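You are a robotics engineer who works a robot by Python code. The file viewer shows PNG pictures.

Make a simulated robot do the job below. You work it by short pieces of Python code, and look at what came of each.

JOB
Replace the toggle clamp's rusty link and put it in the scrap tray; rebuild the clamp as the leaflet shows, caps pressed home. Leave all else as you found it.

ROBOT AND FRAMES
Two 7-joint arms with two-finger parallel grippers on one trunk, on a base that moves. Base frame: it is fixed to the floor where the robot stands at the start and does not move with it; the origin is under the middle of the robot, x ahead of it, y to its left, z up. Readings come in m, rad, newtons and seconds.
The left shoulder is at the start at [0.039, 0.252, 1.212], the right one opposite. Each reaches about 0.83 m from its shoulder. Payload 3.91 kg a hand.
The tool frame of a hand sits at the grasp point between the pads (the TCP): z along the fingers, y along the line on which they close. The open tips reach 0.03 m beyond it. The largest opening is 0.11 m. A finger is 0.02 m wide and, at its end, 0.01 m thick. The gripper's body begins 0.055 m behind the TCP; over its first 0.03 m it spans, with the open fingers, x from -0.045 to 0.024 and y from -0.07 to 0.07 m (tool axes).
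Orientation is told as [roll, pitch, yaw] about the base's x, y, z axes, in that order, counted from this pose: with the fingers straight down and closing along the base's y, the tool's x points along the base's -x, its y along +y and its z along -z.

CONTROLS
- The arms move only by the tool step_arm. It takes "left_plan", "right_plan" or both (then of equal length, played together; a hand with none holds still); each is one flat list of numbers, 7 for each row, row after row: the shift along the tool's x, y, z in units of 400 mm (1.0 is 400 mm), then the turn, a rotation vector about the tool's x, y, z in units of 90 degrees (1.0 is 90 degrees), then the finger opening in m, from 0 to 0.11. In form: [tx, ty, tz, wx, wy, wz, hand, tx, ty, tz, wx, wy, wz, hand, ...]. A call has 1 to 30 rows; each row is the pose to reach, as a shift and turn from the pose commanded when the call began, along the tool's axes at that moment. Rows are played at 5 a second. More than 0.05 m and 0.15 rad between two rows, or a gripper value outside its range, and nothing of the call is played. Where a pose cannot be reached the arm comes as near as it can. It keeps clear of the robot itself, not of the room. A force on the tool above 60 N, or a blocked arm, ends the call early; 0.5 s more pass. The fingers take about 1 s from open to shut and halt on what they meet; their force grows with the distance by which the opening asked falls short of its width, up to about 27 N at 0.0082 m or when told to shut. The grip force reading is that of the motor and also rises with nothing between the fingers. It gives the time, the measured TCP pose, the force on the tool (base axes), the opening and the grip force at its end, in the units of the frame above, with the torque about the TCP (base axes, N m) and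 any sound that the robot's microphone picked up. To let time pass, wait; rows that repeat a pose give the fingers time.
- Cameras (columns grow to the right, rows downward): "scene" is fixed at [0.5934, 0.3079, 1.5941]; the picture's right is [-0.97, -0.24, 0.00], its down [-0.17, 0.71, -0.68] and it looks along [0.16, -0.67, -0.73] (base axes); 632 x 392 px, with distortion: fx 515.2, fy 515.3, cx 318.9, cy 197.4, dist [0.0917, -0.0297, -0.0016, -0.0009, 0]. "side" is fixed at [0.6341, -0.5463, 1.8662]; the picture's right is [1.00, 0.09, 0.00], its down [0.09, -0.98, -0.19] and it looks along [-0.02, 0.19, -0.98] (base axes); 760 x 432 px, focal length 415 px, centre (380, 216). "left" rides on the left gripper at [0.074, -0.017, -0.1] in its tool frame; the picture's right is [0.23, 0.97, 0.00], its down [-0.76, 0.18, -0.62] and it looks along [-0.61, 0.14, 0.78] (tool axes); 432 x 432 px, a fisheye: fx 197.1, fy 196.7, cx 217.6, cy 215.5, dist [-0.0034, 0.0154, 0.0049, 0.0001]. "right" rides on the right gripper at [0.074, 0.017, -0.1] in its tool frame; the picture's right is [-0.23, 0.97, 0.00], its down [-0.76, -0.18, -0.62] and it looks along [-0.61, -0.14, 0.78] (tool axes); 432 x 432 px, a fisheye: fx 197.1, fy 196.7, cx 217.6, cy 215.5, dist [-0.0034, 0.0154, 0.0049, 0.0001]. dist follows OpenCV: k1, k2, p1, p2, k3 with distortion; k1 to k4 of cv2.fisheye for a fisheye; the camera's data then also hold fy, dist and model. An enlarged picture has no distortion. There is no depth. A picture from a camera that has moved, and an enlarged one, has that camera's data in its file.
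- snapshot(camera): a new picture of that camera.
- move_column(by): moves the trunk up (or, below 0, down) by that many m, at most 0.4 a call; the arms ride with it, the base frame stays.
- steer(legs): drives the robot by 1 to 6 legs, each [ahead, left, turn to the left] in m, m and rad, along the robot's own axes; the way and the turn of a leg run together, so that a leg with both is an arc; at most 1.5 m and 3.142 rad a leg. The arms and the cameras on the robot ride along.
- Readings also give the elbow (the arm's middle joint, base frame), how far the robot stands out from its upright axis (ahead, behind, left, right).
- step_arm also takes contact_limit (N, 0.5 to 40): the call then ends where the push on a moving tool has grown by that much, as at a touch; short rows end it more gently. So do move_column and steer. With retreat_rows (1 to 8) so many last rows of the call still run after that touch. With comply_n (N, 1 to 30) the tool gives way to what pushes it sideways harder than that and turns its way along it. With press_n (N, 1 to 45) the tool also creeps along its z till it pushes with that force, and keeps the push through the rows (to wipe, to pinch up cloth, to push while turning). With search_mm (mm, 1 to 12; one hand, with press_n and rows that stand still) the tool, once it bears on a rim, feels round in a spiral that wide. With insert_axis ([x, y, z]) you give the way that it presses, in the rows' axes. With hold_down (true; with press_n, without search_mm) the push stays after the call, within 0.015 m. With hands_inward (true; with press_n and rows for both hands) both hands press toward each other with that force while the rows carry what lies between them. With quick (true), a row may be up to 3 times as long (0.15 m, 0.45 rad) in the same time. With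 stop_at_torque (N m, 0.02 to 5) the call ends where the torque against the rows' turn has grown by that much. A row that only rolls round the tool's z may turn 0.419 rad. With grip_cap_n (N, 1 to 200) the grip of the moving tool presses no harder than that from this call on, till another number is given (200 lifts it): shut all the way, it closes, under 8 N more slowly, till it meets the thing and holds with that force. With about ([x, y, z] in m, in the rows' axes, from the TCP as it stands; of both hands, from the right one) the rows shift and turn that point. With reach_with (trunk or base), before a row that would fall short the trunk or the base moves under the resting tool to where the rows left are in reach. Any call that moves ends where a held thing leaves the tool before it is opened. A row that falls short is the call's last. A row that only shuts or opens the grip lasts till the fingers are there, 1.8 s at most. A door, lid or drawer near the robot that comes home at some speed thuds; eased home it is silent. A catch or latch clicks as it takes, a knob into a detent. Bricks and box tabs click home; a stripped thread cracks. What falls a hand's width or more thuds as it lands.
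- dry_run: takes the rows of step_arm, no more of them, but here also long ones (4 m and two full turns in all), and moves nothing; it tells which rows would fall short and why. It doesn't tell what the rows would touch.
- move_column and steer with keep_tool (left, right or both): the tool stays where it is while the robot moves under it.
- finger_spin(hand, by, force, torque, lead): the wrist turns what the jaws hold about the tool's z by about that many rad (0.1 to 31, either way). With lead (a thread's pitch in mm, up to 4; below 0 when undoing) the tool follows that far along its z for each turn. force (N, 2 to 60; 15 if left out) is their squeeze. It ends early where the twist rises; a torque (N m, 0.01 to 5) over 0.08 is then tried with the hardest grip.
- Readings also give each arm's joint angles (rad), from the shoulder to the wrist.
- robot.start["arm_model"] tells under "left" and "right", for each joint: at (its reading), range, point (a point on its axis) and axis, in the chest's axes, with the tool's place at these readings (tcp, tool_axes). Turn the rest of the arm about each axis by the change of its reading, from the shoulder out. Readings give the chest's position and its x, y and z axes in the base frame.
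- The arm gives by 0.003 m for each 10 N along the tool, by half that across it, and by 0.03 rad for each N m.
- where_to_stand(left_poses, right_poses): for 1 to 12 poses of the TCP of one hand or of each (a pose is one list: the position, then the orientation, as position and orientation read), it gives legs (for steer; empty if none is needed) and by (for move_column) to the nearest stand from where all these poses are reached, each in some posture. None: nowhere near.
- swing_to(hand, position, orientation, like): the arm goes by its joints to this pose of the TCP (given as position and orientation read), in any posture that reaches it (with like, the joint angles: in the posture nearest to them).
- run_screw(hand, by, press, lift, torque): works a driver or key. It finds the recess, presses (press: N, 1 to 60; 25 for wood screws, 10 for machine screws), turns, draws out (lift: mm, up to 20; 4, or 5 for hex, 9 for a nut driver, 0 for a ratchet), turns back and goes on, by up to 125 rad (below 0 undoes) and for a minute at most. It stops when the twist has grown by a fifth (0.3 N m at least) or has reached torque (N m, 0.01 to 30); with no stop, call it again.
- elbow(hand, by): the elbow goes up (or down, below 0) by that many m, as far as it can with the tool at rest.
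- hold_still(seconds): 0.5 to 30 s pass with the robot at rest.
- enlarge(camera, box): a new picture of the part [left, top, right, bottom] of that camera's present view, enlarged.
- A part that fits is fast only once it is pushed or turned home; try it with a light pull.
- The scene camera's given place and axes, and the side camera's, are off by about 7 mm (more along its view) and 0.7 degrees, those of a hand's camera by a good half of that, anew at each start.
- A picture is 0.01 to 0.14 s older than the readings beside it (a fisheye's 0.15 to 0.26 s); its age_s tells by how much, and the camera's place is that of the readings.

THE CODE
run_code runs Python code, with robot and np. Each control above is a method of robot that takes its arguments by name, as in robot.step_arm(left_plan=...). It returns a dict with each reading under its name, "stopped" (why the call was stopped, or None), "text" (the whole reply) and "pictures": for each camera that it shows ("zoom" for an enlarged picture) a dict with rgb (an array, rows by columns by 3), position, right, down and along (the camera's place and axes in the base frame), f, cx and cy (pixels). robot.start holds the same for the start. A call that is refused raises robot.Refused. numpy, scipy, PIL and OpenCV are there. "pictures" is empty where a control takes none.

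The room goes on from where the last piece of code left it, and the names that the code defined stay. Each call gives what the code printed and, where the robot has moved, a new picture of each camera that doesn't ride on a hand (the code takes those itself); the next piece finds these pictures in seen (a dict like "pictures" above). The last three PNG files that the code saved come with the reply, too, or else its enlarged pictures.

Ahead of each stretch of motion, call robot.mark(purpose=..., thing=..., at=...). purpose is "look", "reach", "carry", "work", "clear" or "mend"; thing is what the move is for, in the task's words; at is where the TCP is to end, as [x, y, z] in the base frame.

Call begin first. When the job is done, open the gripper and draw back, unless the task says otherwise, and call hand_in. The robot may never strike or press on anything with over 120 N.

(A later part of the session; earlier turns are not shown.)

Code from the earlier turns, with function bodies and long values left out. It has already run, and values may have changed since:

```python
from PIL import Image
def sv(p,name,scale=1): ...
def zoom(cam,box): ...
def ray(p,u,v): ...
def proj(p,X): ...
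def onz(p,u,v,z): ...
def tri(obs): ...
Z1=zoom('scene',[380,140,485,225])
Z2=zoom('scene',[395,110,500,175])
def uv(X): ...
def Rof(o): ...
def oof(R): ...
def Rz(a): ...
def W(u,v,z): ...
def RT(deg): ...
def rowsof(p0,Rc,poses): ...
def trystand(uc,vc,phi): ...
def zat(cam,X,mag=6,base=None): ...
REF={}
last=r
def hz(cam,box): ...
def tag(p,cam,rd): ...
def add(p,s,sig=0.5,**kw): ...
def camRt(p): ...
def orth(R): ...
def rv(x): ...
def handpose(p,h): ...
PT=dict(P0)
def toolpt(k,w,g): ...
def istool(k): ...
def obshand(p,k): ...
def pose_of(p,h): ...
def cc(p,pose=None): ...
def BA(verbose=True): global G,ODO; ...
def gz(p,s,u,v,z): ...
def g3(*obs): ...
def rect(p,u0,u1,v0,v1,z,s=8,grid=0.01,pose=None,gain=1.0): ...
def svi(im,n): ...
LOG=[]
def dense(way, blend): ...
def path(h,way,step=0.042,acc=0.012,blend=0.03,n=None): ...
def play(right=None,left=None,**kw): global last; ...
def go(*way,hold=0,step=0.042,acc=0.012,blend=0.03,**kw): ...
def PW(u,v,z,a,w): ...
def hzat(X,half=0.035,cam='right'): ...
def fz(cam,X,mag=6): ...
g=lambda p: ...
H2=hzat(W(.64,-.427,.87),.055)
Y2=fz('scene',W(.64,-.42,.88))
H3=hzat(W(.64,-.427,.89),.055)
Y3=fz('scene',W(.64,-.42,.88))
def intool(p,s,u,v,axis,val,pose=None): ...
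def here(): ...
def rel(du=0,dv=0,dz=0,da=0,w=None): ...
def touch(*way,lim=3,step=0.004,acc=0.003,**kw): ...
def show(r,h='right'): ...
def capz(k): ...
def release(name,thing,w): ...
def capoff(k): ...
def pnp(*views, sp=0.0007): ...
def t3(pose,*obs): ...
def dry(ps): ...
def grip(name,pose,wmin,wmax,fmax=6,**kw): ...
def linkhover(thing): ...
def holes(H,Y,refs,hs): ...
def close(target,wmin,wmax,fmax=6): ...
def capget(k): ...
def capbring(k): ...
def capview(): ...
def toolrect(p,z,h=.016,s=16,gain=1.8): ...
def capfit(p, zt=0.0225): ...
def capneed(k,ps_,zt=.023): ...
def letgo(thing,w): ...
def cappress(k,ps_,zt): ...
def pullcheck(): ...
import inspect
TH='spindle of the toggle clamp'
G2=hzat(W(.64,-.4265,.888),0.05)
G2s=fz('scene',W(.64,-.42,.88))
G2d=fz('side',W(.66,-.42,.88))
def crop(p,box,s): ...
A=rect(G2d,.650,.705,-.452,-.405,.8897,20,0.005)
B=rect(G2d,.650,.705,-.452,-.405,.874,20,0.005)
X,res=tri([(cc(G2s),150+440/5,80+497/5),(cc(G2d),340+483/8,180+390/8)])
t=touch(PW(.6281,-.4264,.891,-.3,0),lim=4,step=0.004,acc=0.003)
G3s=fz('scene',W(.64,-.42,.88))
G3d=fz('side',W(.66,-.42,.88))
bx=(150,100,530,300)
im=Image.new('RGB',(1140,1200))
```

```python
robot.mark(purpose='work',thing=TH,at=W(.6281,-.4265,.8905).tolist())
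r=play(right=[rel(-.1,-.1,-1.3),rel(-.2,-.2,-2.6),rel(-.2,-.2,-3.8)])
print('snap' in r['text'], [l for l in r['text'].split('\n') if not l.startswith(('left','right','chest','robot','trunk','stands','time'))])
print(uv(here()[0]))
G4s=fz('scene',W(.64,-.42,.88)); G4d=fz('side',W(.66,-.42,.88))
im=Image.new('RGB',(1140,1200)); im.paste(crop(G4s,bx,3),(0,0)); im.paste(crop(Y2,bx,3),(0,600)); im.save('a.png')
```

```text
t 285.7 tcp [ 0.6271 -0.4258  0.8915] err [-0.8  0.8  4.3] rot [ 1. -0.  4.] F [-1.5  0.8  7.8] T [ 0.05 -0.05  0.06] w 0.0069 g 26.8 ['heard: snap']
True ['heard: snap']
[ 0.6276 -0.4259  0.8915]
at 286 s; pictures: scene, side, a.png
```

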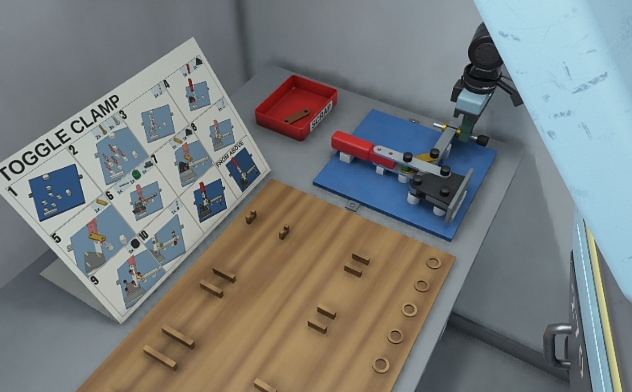

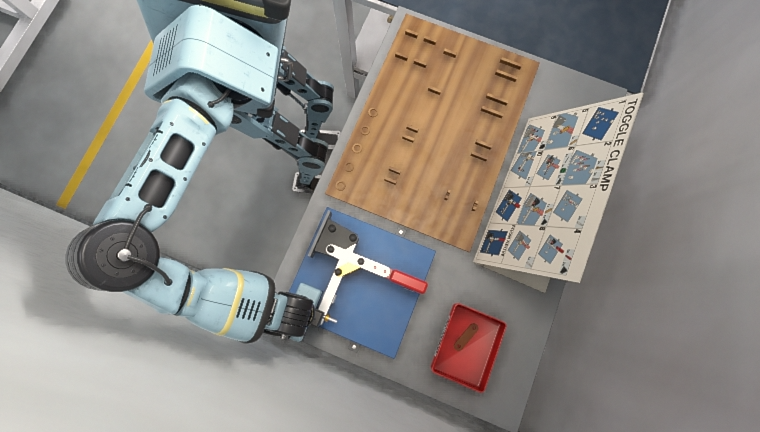

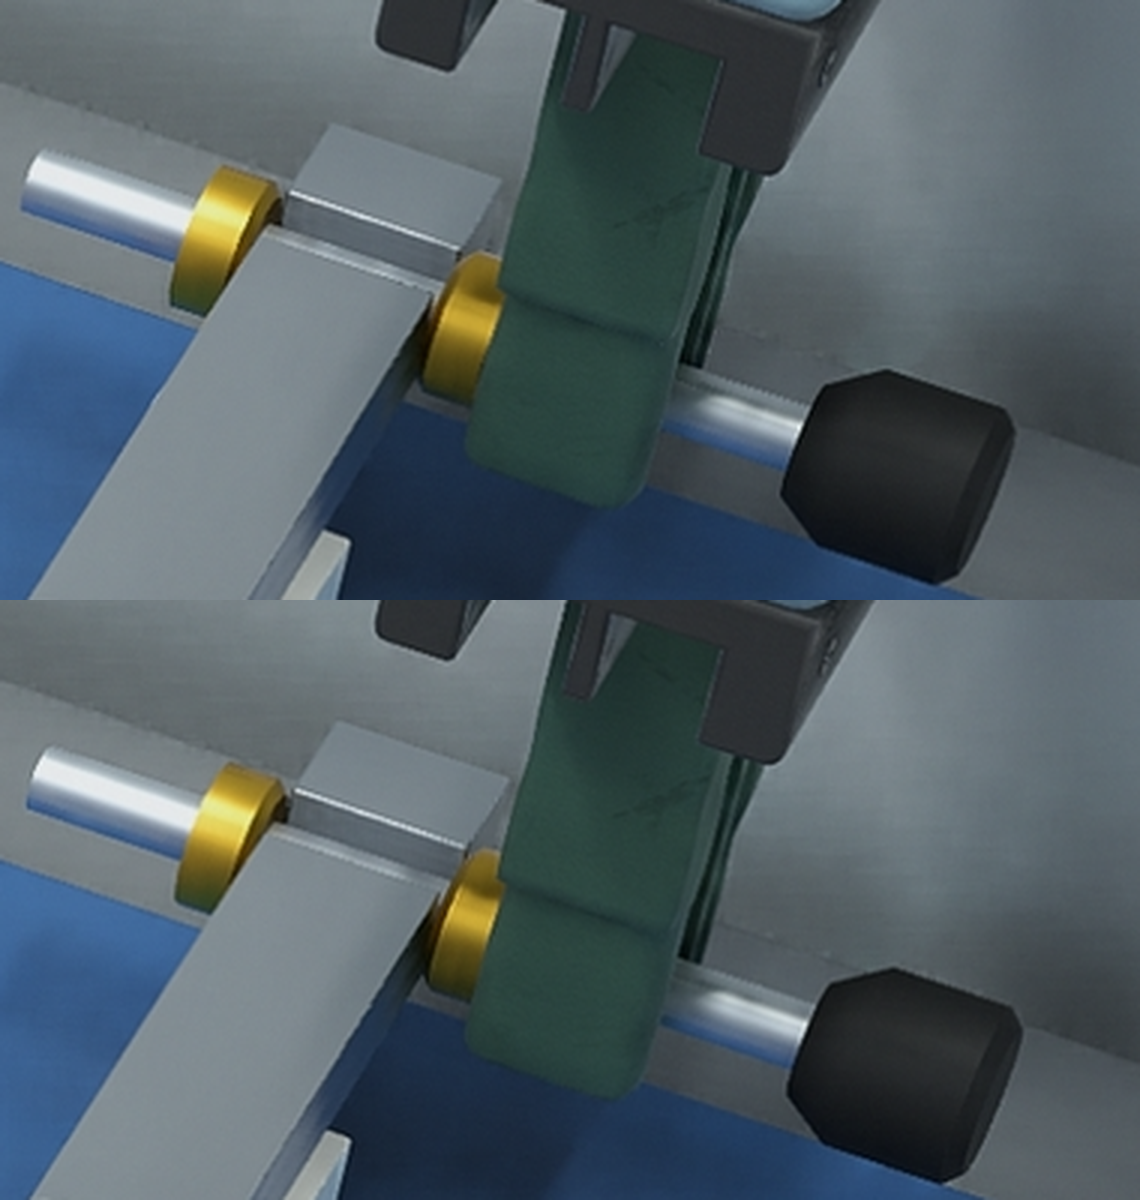

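```python
for c,r in LOG:
    h=[l for l in r['text'].split('\n') if 'heard' in l]
    if h or r['time_s']<22: print(r['time_s'],uv(c[0]),uv(np.array(r['right_position'])),r['right_force'],r['right_width'],h)
```

```text
4.9 [ 0.628 -0.427  0.93 ] [ 0.6255 -0.4273  0.9297] [0.1, -0.7, -0.2] 0.0318 []
6.9 [ 0.628  -0.4272  0.891 ] [ 0.6288 -0.4266  0.8911] [0.0, 0.0, 0.7] 0.0067 []
8.6 [ 0.628  -0.4272  0.912 ] [ 0.6283 -0.4291  0.9125] [-0.5, -0.8, -1.2] 0.0066 ['heard: pop']
12.6 [ 0.8528 -0.0332  0.879 ] [ 0.8526 -0.0307  0.8777] [0.0, 0.3, 0.1] 0.0066 []
14.4 [ 0.8521 -0.0352  0.8625] [ 0.8519 -0.0343  0.8642] [1.9, 2.3, -2.5] 0.0066 []
15.2 [ 0.852  -0.0338  0.864 ] [ 0.8519 -0.0347  0.8641] [-0.3, -0.6, 0.0] 0.0258 []
18.7 [ 0.6985 -0.2765  0.945 ] [ 0.6996 -0.2778  0.9469] [0.2, 0.4, -0.2] 0.0329 []
20.3 [ 0.6989 -0.277   0.918 ] [ 0.6984 -0.277   0.9209] [-0.3, 0.7, 0.9] 0.0169 []
21.1 [ 0.6989 -0.277   0.922 ] [ 0.6983 -0.2771  0.9211] [0.3, 0.6, -7.6] 0.0169 []
22.4 [ 0.6989 -0.277   0.9412] [ 0.7004 -0.2772  0.9408] [-0.8, 1.0, -0.1] 0.0169 ['heard: pop']
31.8 [ 0.622  -0.2766  0.939 ] [ 0.6222 -0.277   0.938 ] [0.1, -0.5, 0.7] 0.0175 ['heard: pop']
40.6 [ 0.6586 -0.3186  0.9337] [ 0.6577 -0.3186  0.9344] [0.1, -0.4, -0.1] 0.0172 ['heard: pop']
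49.4 [ 0.6593 -0.2319  0.9335] [ 0.6593 -0.2328  0.9337] [-0.1, -0.8, 0.0] 0.0173 ['heard: pop']
57.0 [ 0.6044 -0.2296  0.9337] [ 0.6051 -0.2307  0.9328] [-0.4, 0.3, -0.1] 0.0169 ['heard: pop']
226.5 [ 0.698  -0.276   0.9162] [ 0.6974 -0.2766  0.9197] [-1.2, -0.6, 5.0] 0.0173 ['heard: snap']
236.2 [ 0.621  -0.2775  0.9157] [ 0.6206 -0.2771  0.9185] [0.8, -2.3, 6.1] 0.0172 ['heard: snap']
237.7 [ 0.621  -0.2775  0.9206] [ 0.6215 -0.2775  0.9188] [0.5, 0.0, 0.8] 0.0289 ['heard: pop']
246.0 [ 0.658  -0.3189  0.912 ] [ 0.6587 -0.3188  0.9129] [0.9, -0.2, 4.2] 0.0172 ['heard: snap']
254.0 [ 0.6198 -0.277   0.9175] [ 0.6215 -0.277   0.9182] [1.1, 0.9, 2.9] 0.0173 ['heard: snap']
263.4 [ 0.6587 -0.2314  0.9092] [ 0.6586 -0.2316  0.9129] [-0.4, -1.6, 11.4] 0.0171 ['heard: snap']
273.2 [ 0.6037 -0.2296  0.909 ] [ 0.6023 -0.2291  0.9131] [-2.0, -0.5, 15.7] 0.0174 ['heard: snap']
285.7 [ 0.6279 -0.4266  0.8872] [ 0.6271 -0.4258  0.8915] [-1.2, 1.2, 7.8] 0.0069 ['heard: snap']
at 286 s; pictures: none, as the robot has not moved
```

```python
robot.mark(purpose='work',thing=TH,at=W(.6279,-.4265,.8925).tolist())
ok=pullcheck(); print(ok)
G5s=fz('scene',W(.64,-.42,.88))
im=Image.new('RGB',(1140,1200)); im.paste(crop(G5s,bx,3),(0,0)); im.paste(crop(G4s,bx,3),(0,600)); im.save('a.png')
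```

```text
t 286.3 tcp [ 0.6271 -0.4258  0.8918] err [-0.8  0.8  0.5] rot [0. 6. 4.] F [ 0.5  0.9 -4.4] T [-0.03  0.05  0.02] w 0.0069 g 26.4 []
pull -4.4 rose 0.1
True
at 286 s; pictures: scene, side, a.png
```

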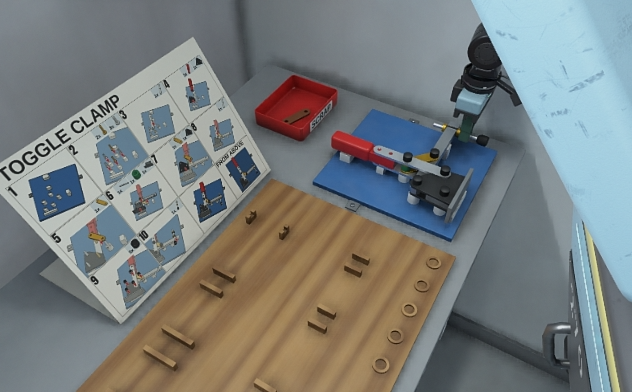

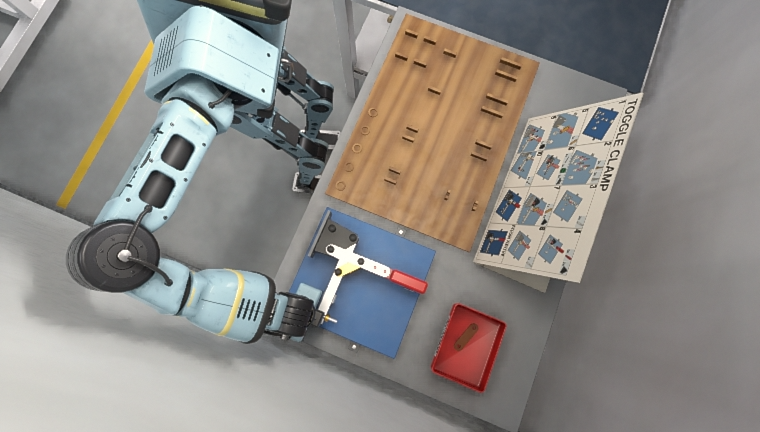

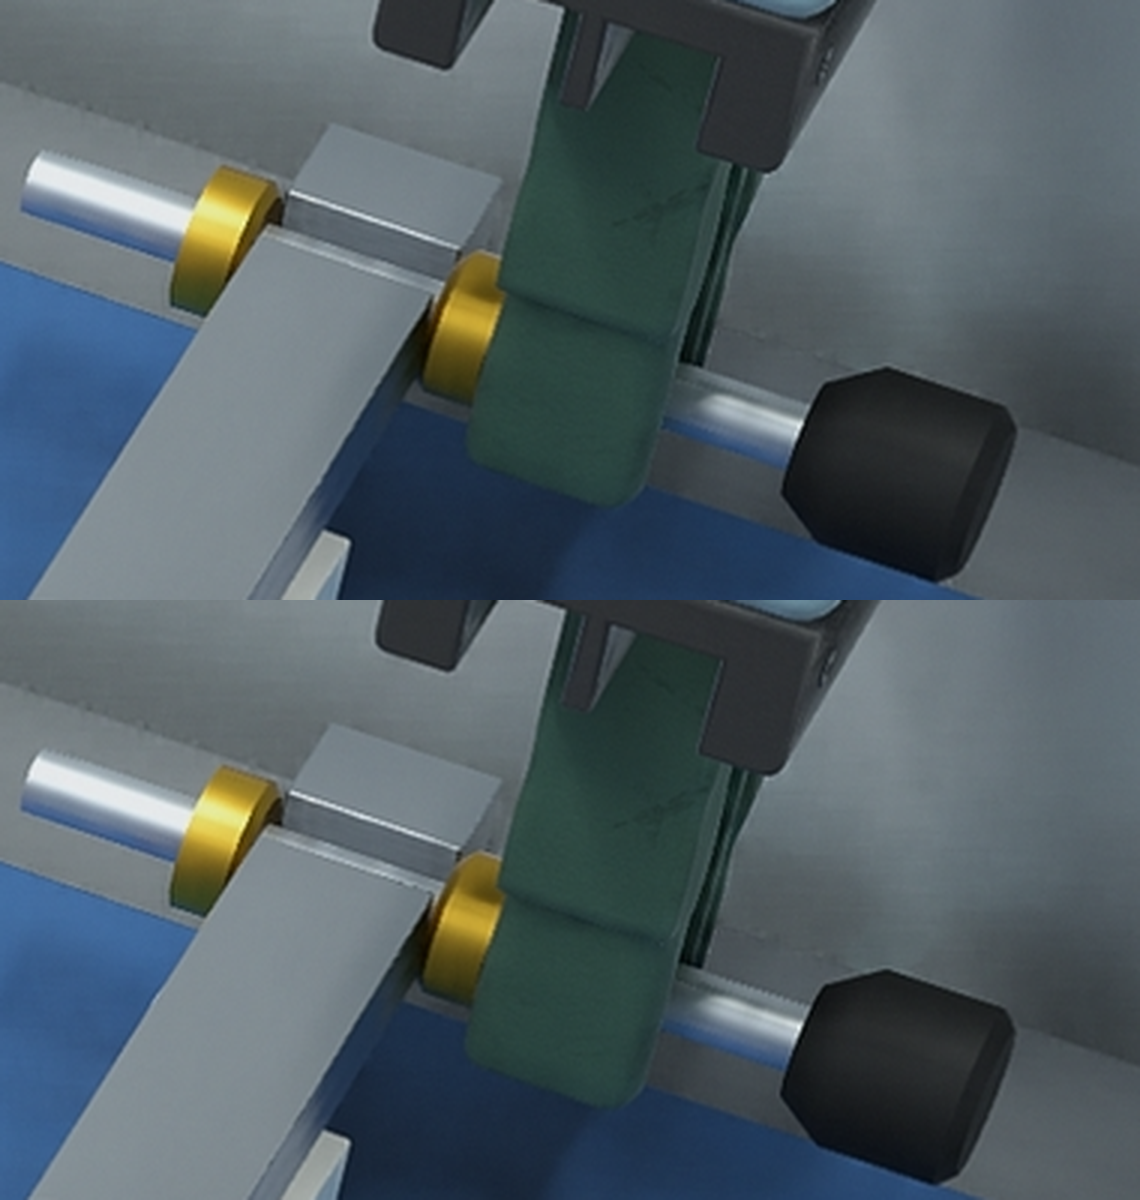

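```python
print('elbow',uv(np.array(last['right_elbow'])))
END=PW(.575,-.37,1.05,-.3,.08)
robot.mark(purpose='clear',thing=TH,at=END[0].tolist())
a=rel(0,0,-.8,w=.032);r=play(right=[a,a]);assert 'pop' not in r['text'] and r['right_width']>.025
way=[PW(.6275,-.4265,.965,-.3,.034),END]
ps=path('right',way,0.042,0.008,0.03); print(len(ps)); dry(ps)
r=go(*way,acc=0.008)
print('elbow',uv(np.array(last['right_elbow'])))
def pair(a,b,name,s=2):
    A=Image.fromarray(a['rgb']);B=Image.fromarray(b['rgb']);im=Image.new('RGB',(A.width,A.height*2));im.paste(A,(0,0));im.paste(B,(0,A.height));im.resize((int(im.width*s),int(im.height*s)),Image.LANCZOS).save(name)
F1=zoom('scene',[380,140,485,225]);F2=zoom('scene',[395,110,500,175]);F3=zoom('side',[265,270,392,342])
pair(F1,Z1,'a.png');pair(F2,Z2,'b.png');pair(F3,REF['s_spin'],'c.png',1.5)
```

```text
elbow [ 0.4043 -0.424   1.2945]
t 287.1 tcp [ 0.6276 -0.4276  0.8904] err [-0.3 -1.  -0.1] rot [0. 7. 1.] F [ 0.3 -0.2 -0.4] T [ 0.01 -0.01 -0.03] w 0.0315 g 0.1 []
10
t 289.7 tcp [ 0.5755 -0.3704  1.051 ] err [ 0.5 -0.4  1. ] rot [2. 3. 1.] F [ 0.6  0.9 -0.4] T [-0.02  0.02  0.  ] w 0.0807 g 0.1 []
elbow [ 0.2991 -0.3831  1.372 ]
at 290 s; pictures: scene, side, a.png, b.png, c.png
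```

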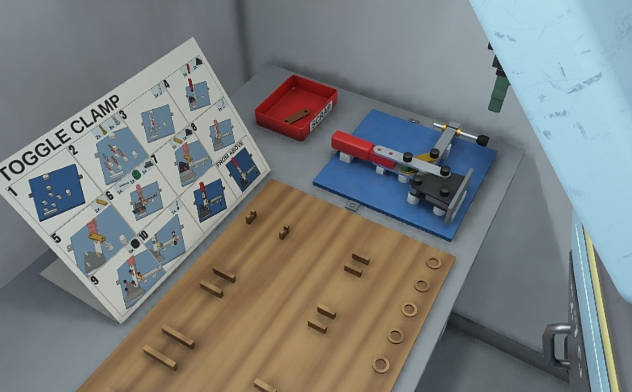

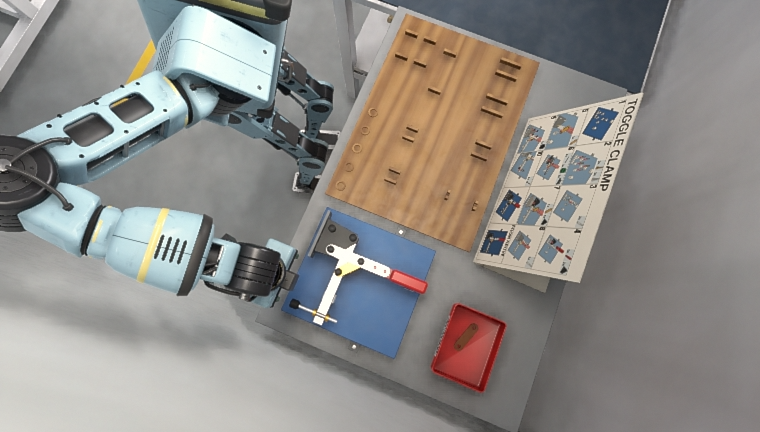

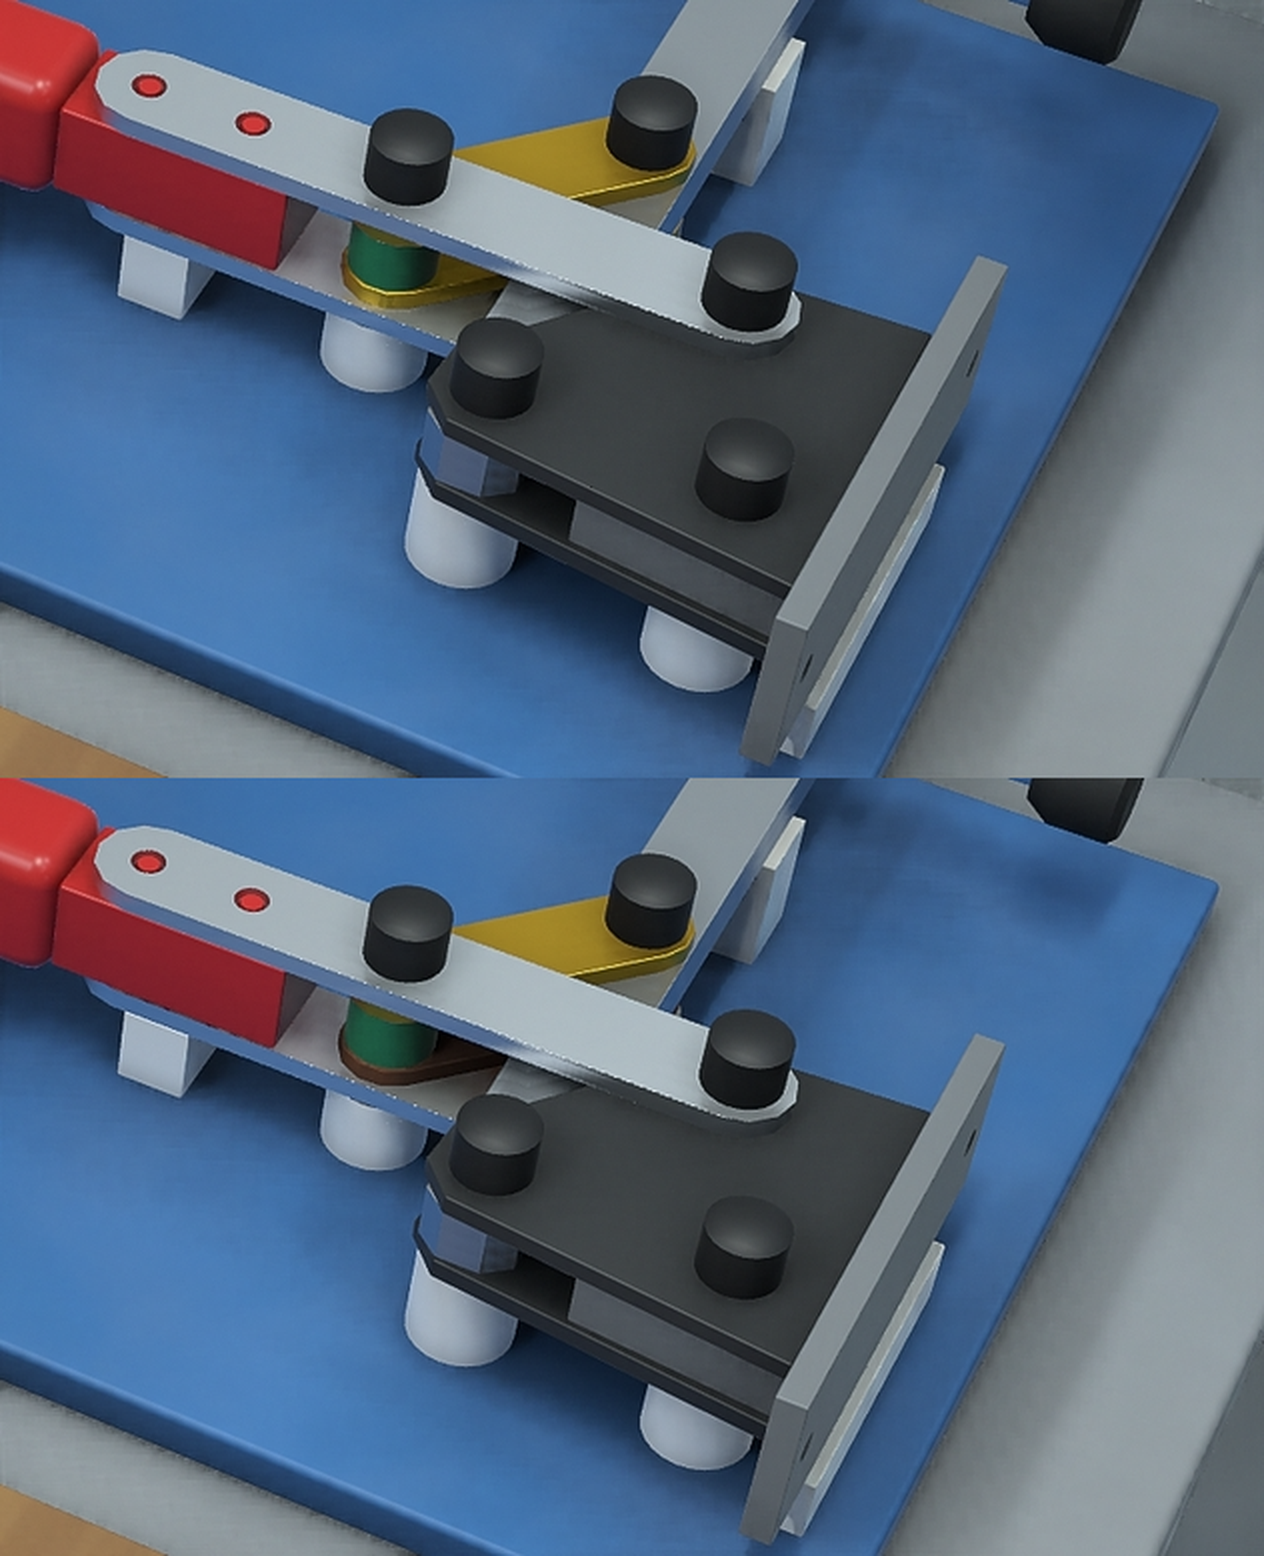

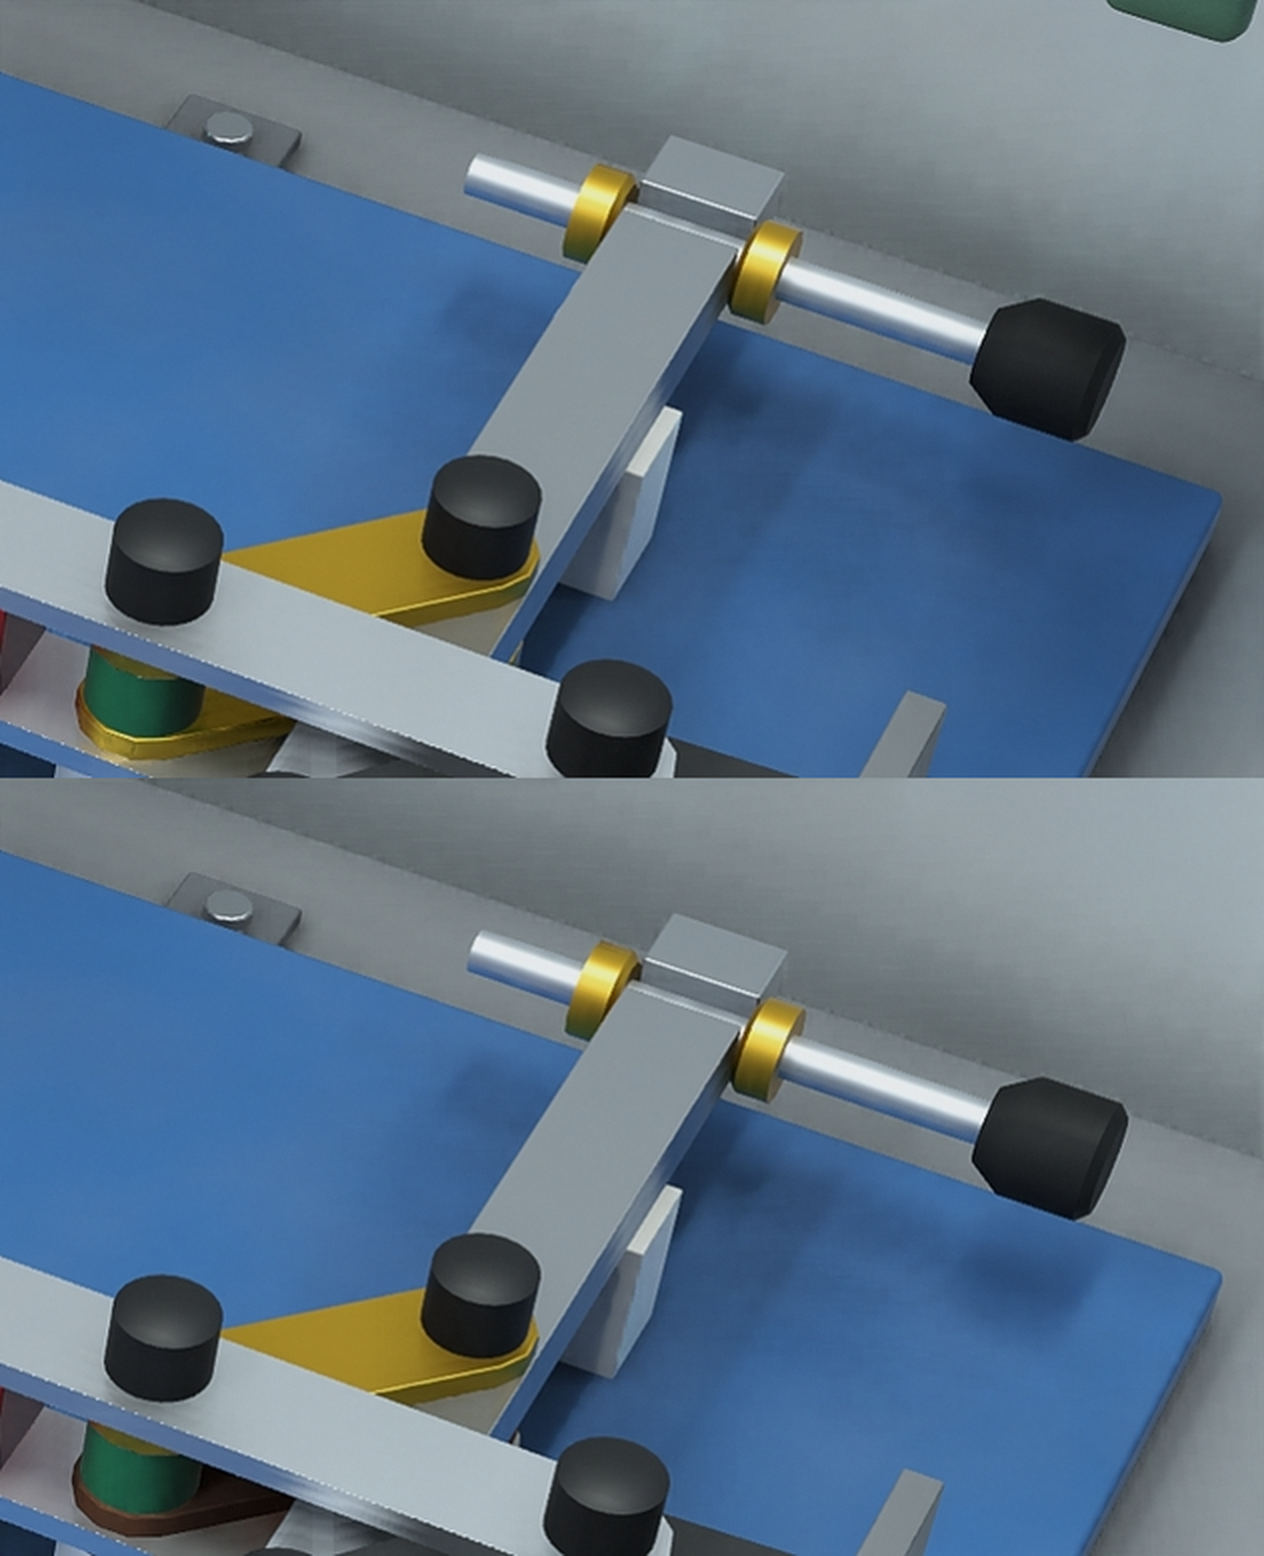

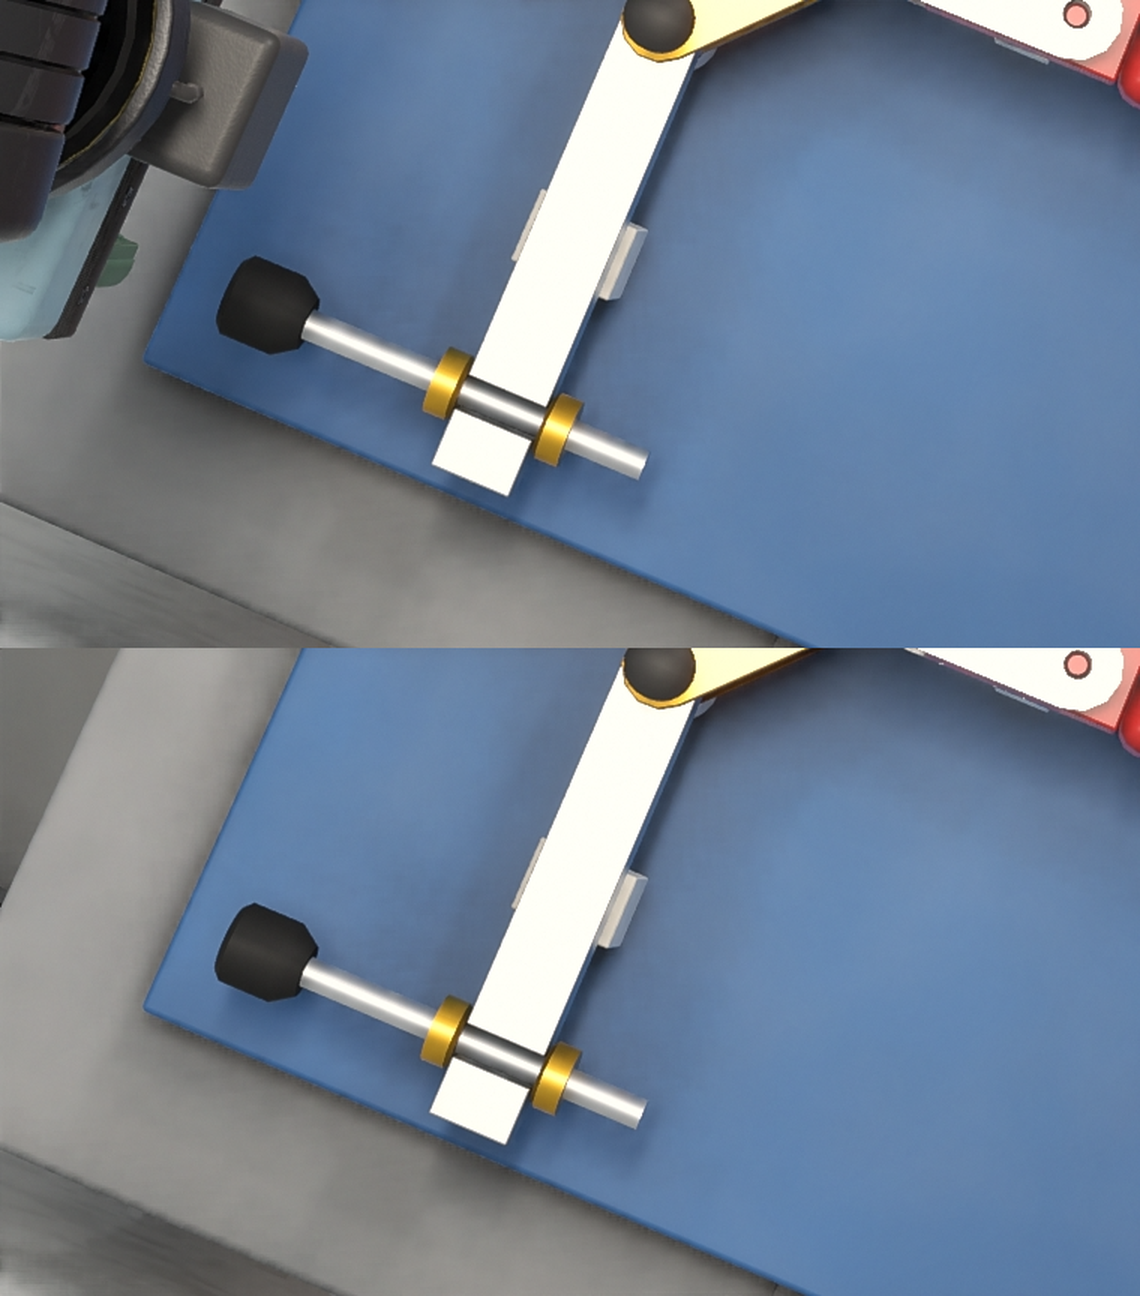

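```python
s0=robot.start['pictures']
im=Image.new('RGB',(632+760,864))
im.paste(Image.fromarray(seen['scene']['rgb']),(0,0));im.paste(Image.fromarray(s0['scene']['rgb']),(0,432))
im.paste(Image.fromarray(seen['side']['rgb']),(632,0));im.paste(Image.fromarray(s0['side']['rgb']),(632,432));im.save('a.png')
sv(zoom('side',[270,195,530,405]),'b.png',2)
sv(zoom('scene',[0,60,290,320]),'c.png',2.4)
```

```text
at 290 s; pictures: a.png, b.png, c.png
```

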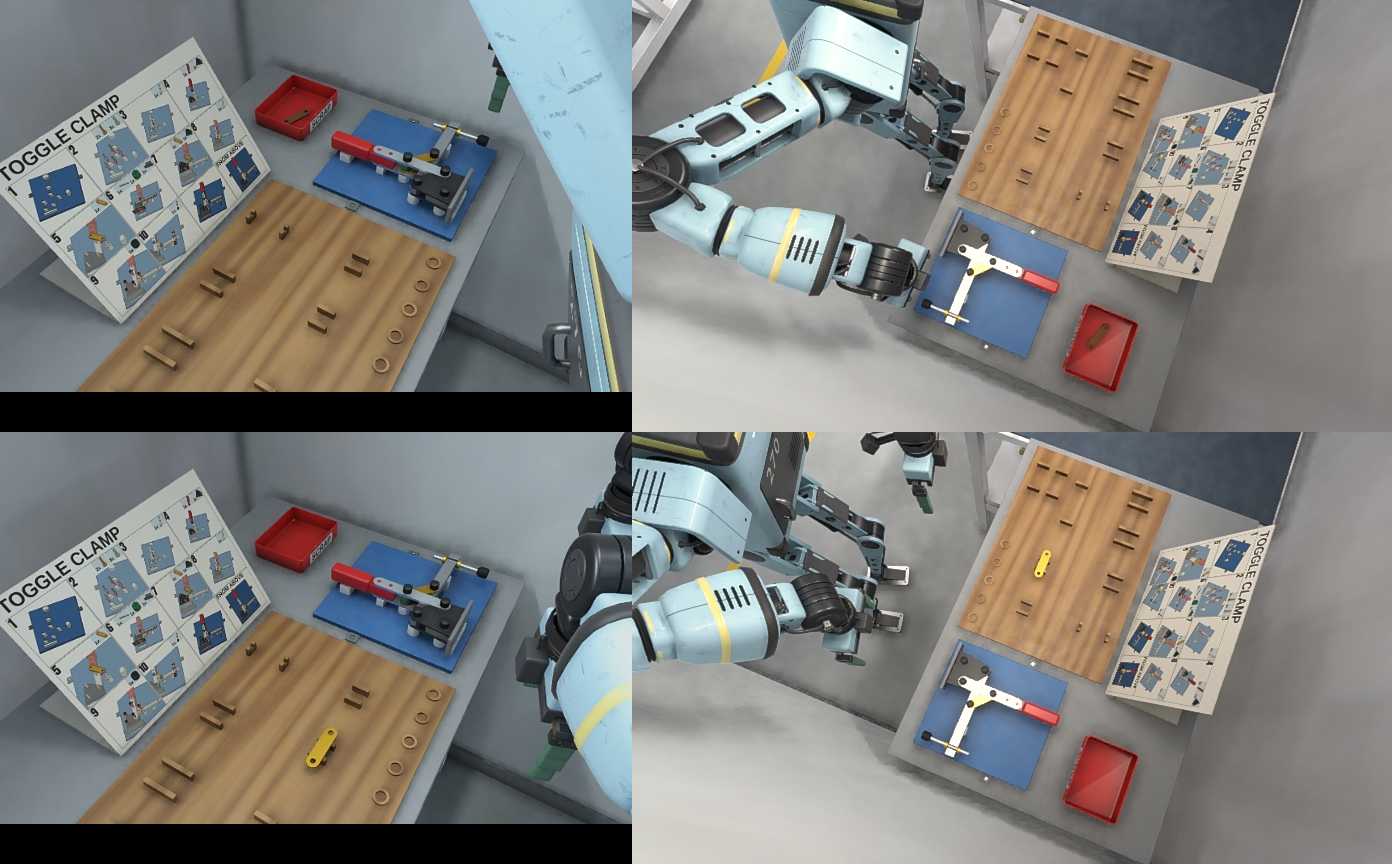

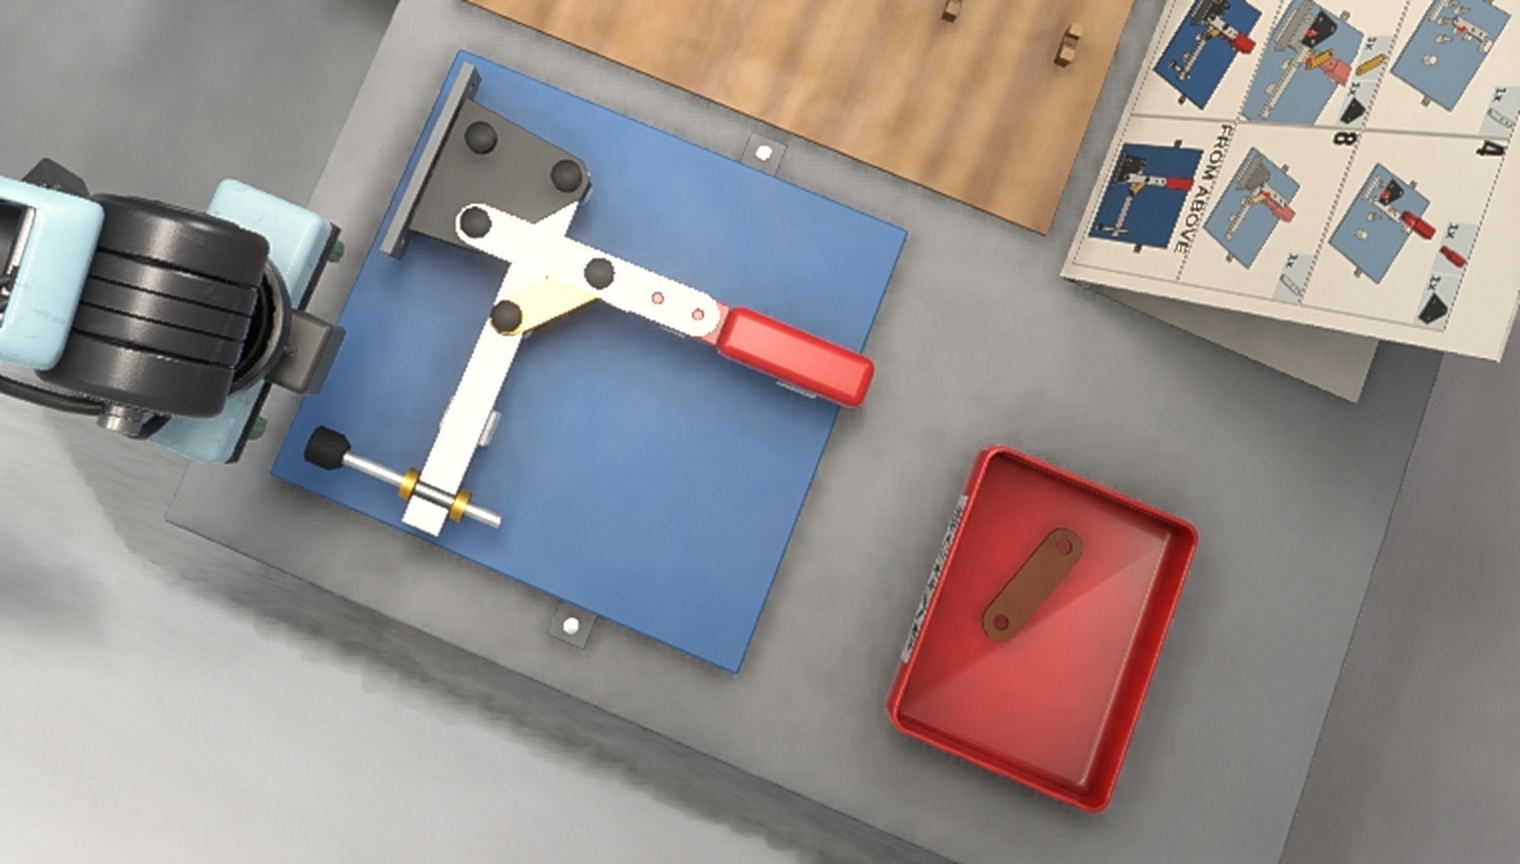

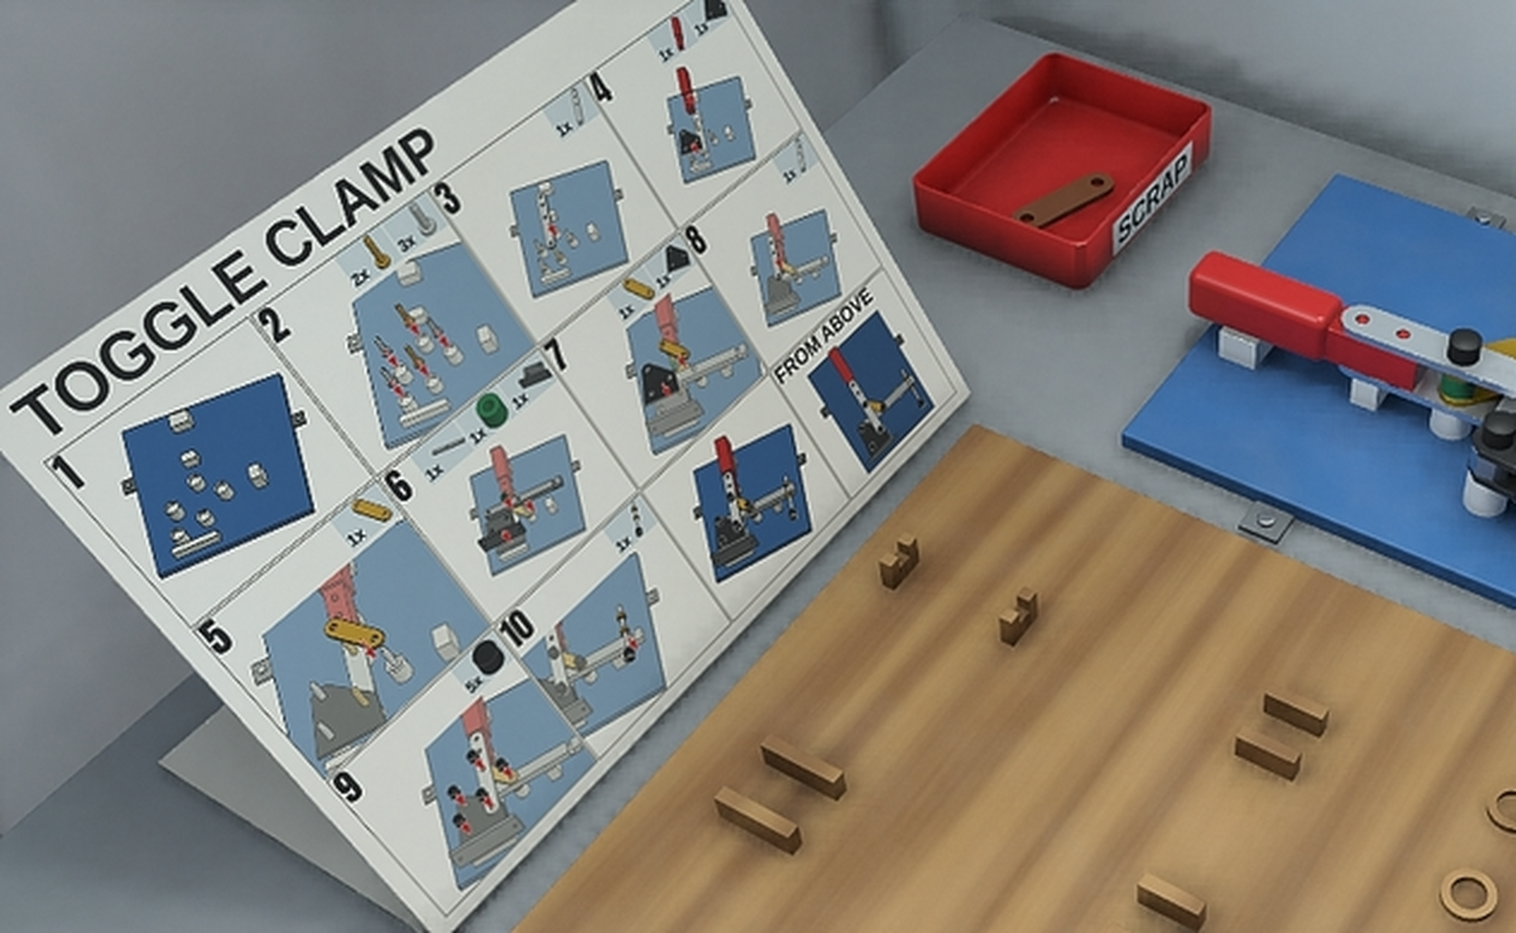

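Request:
hand_in()

```text
Handed in.
```

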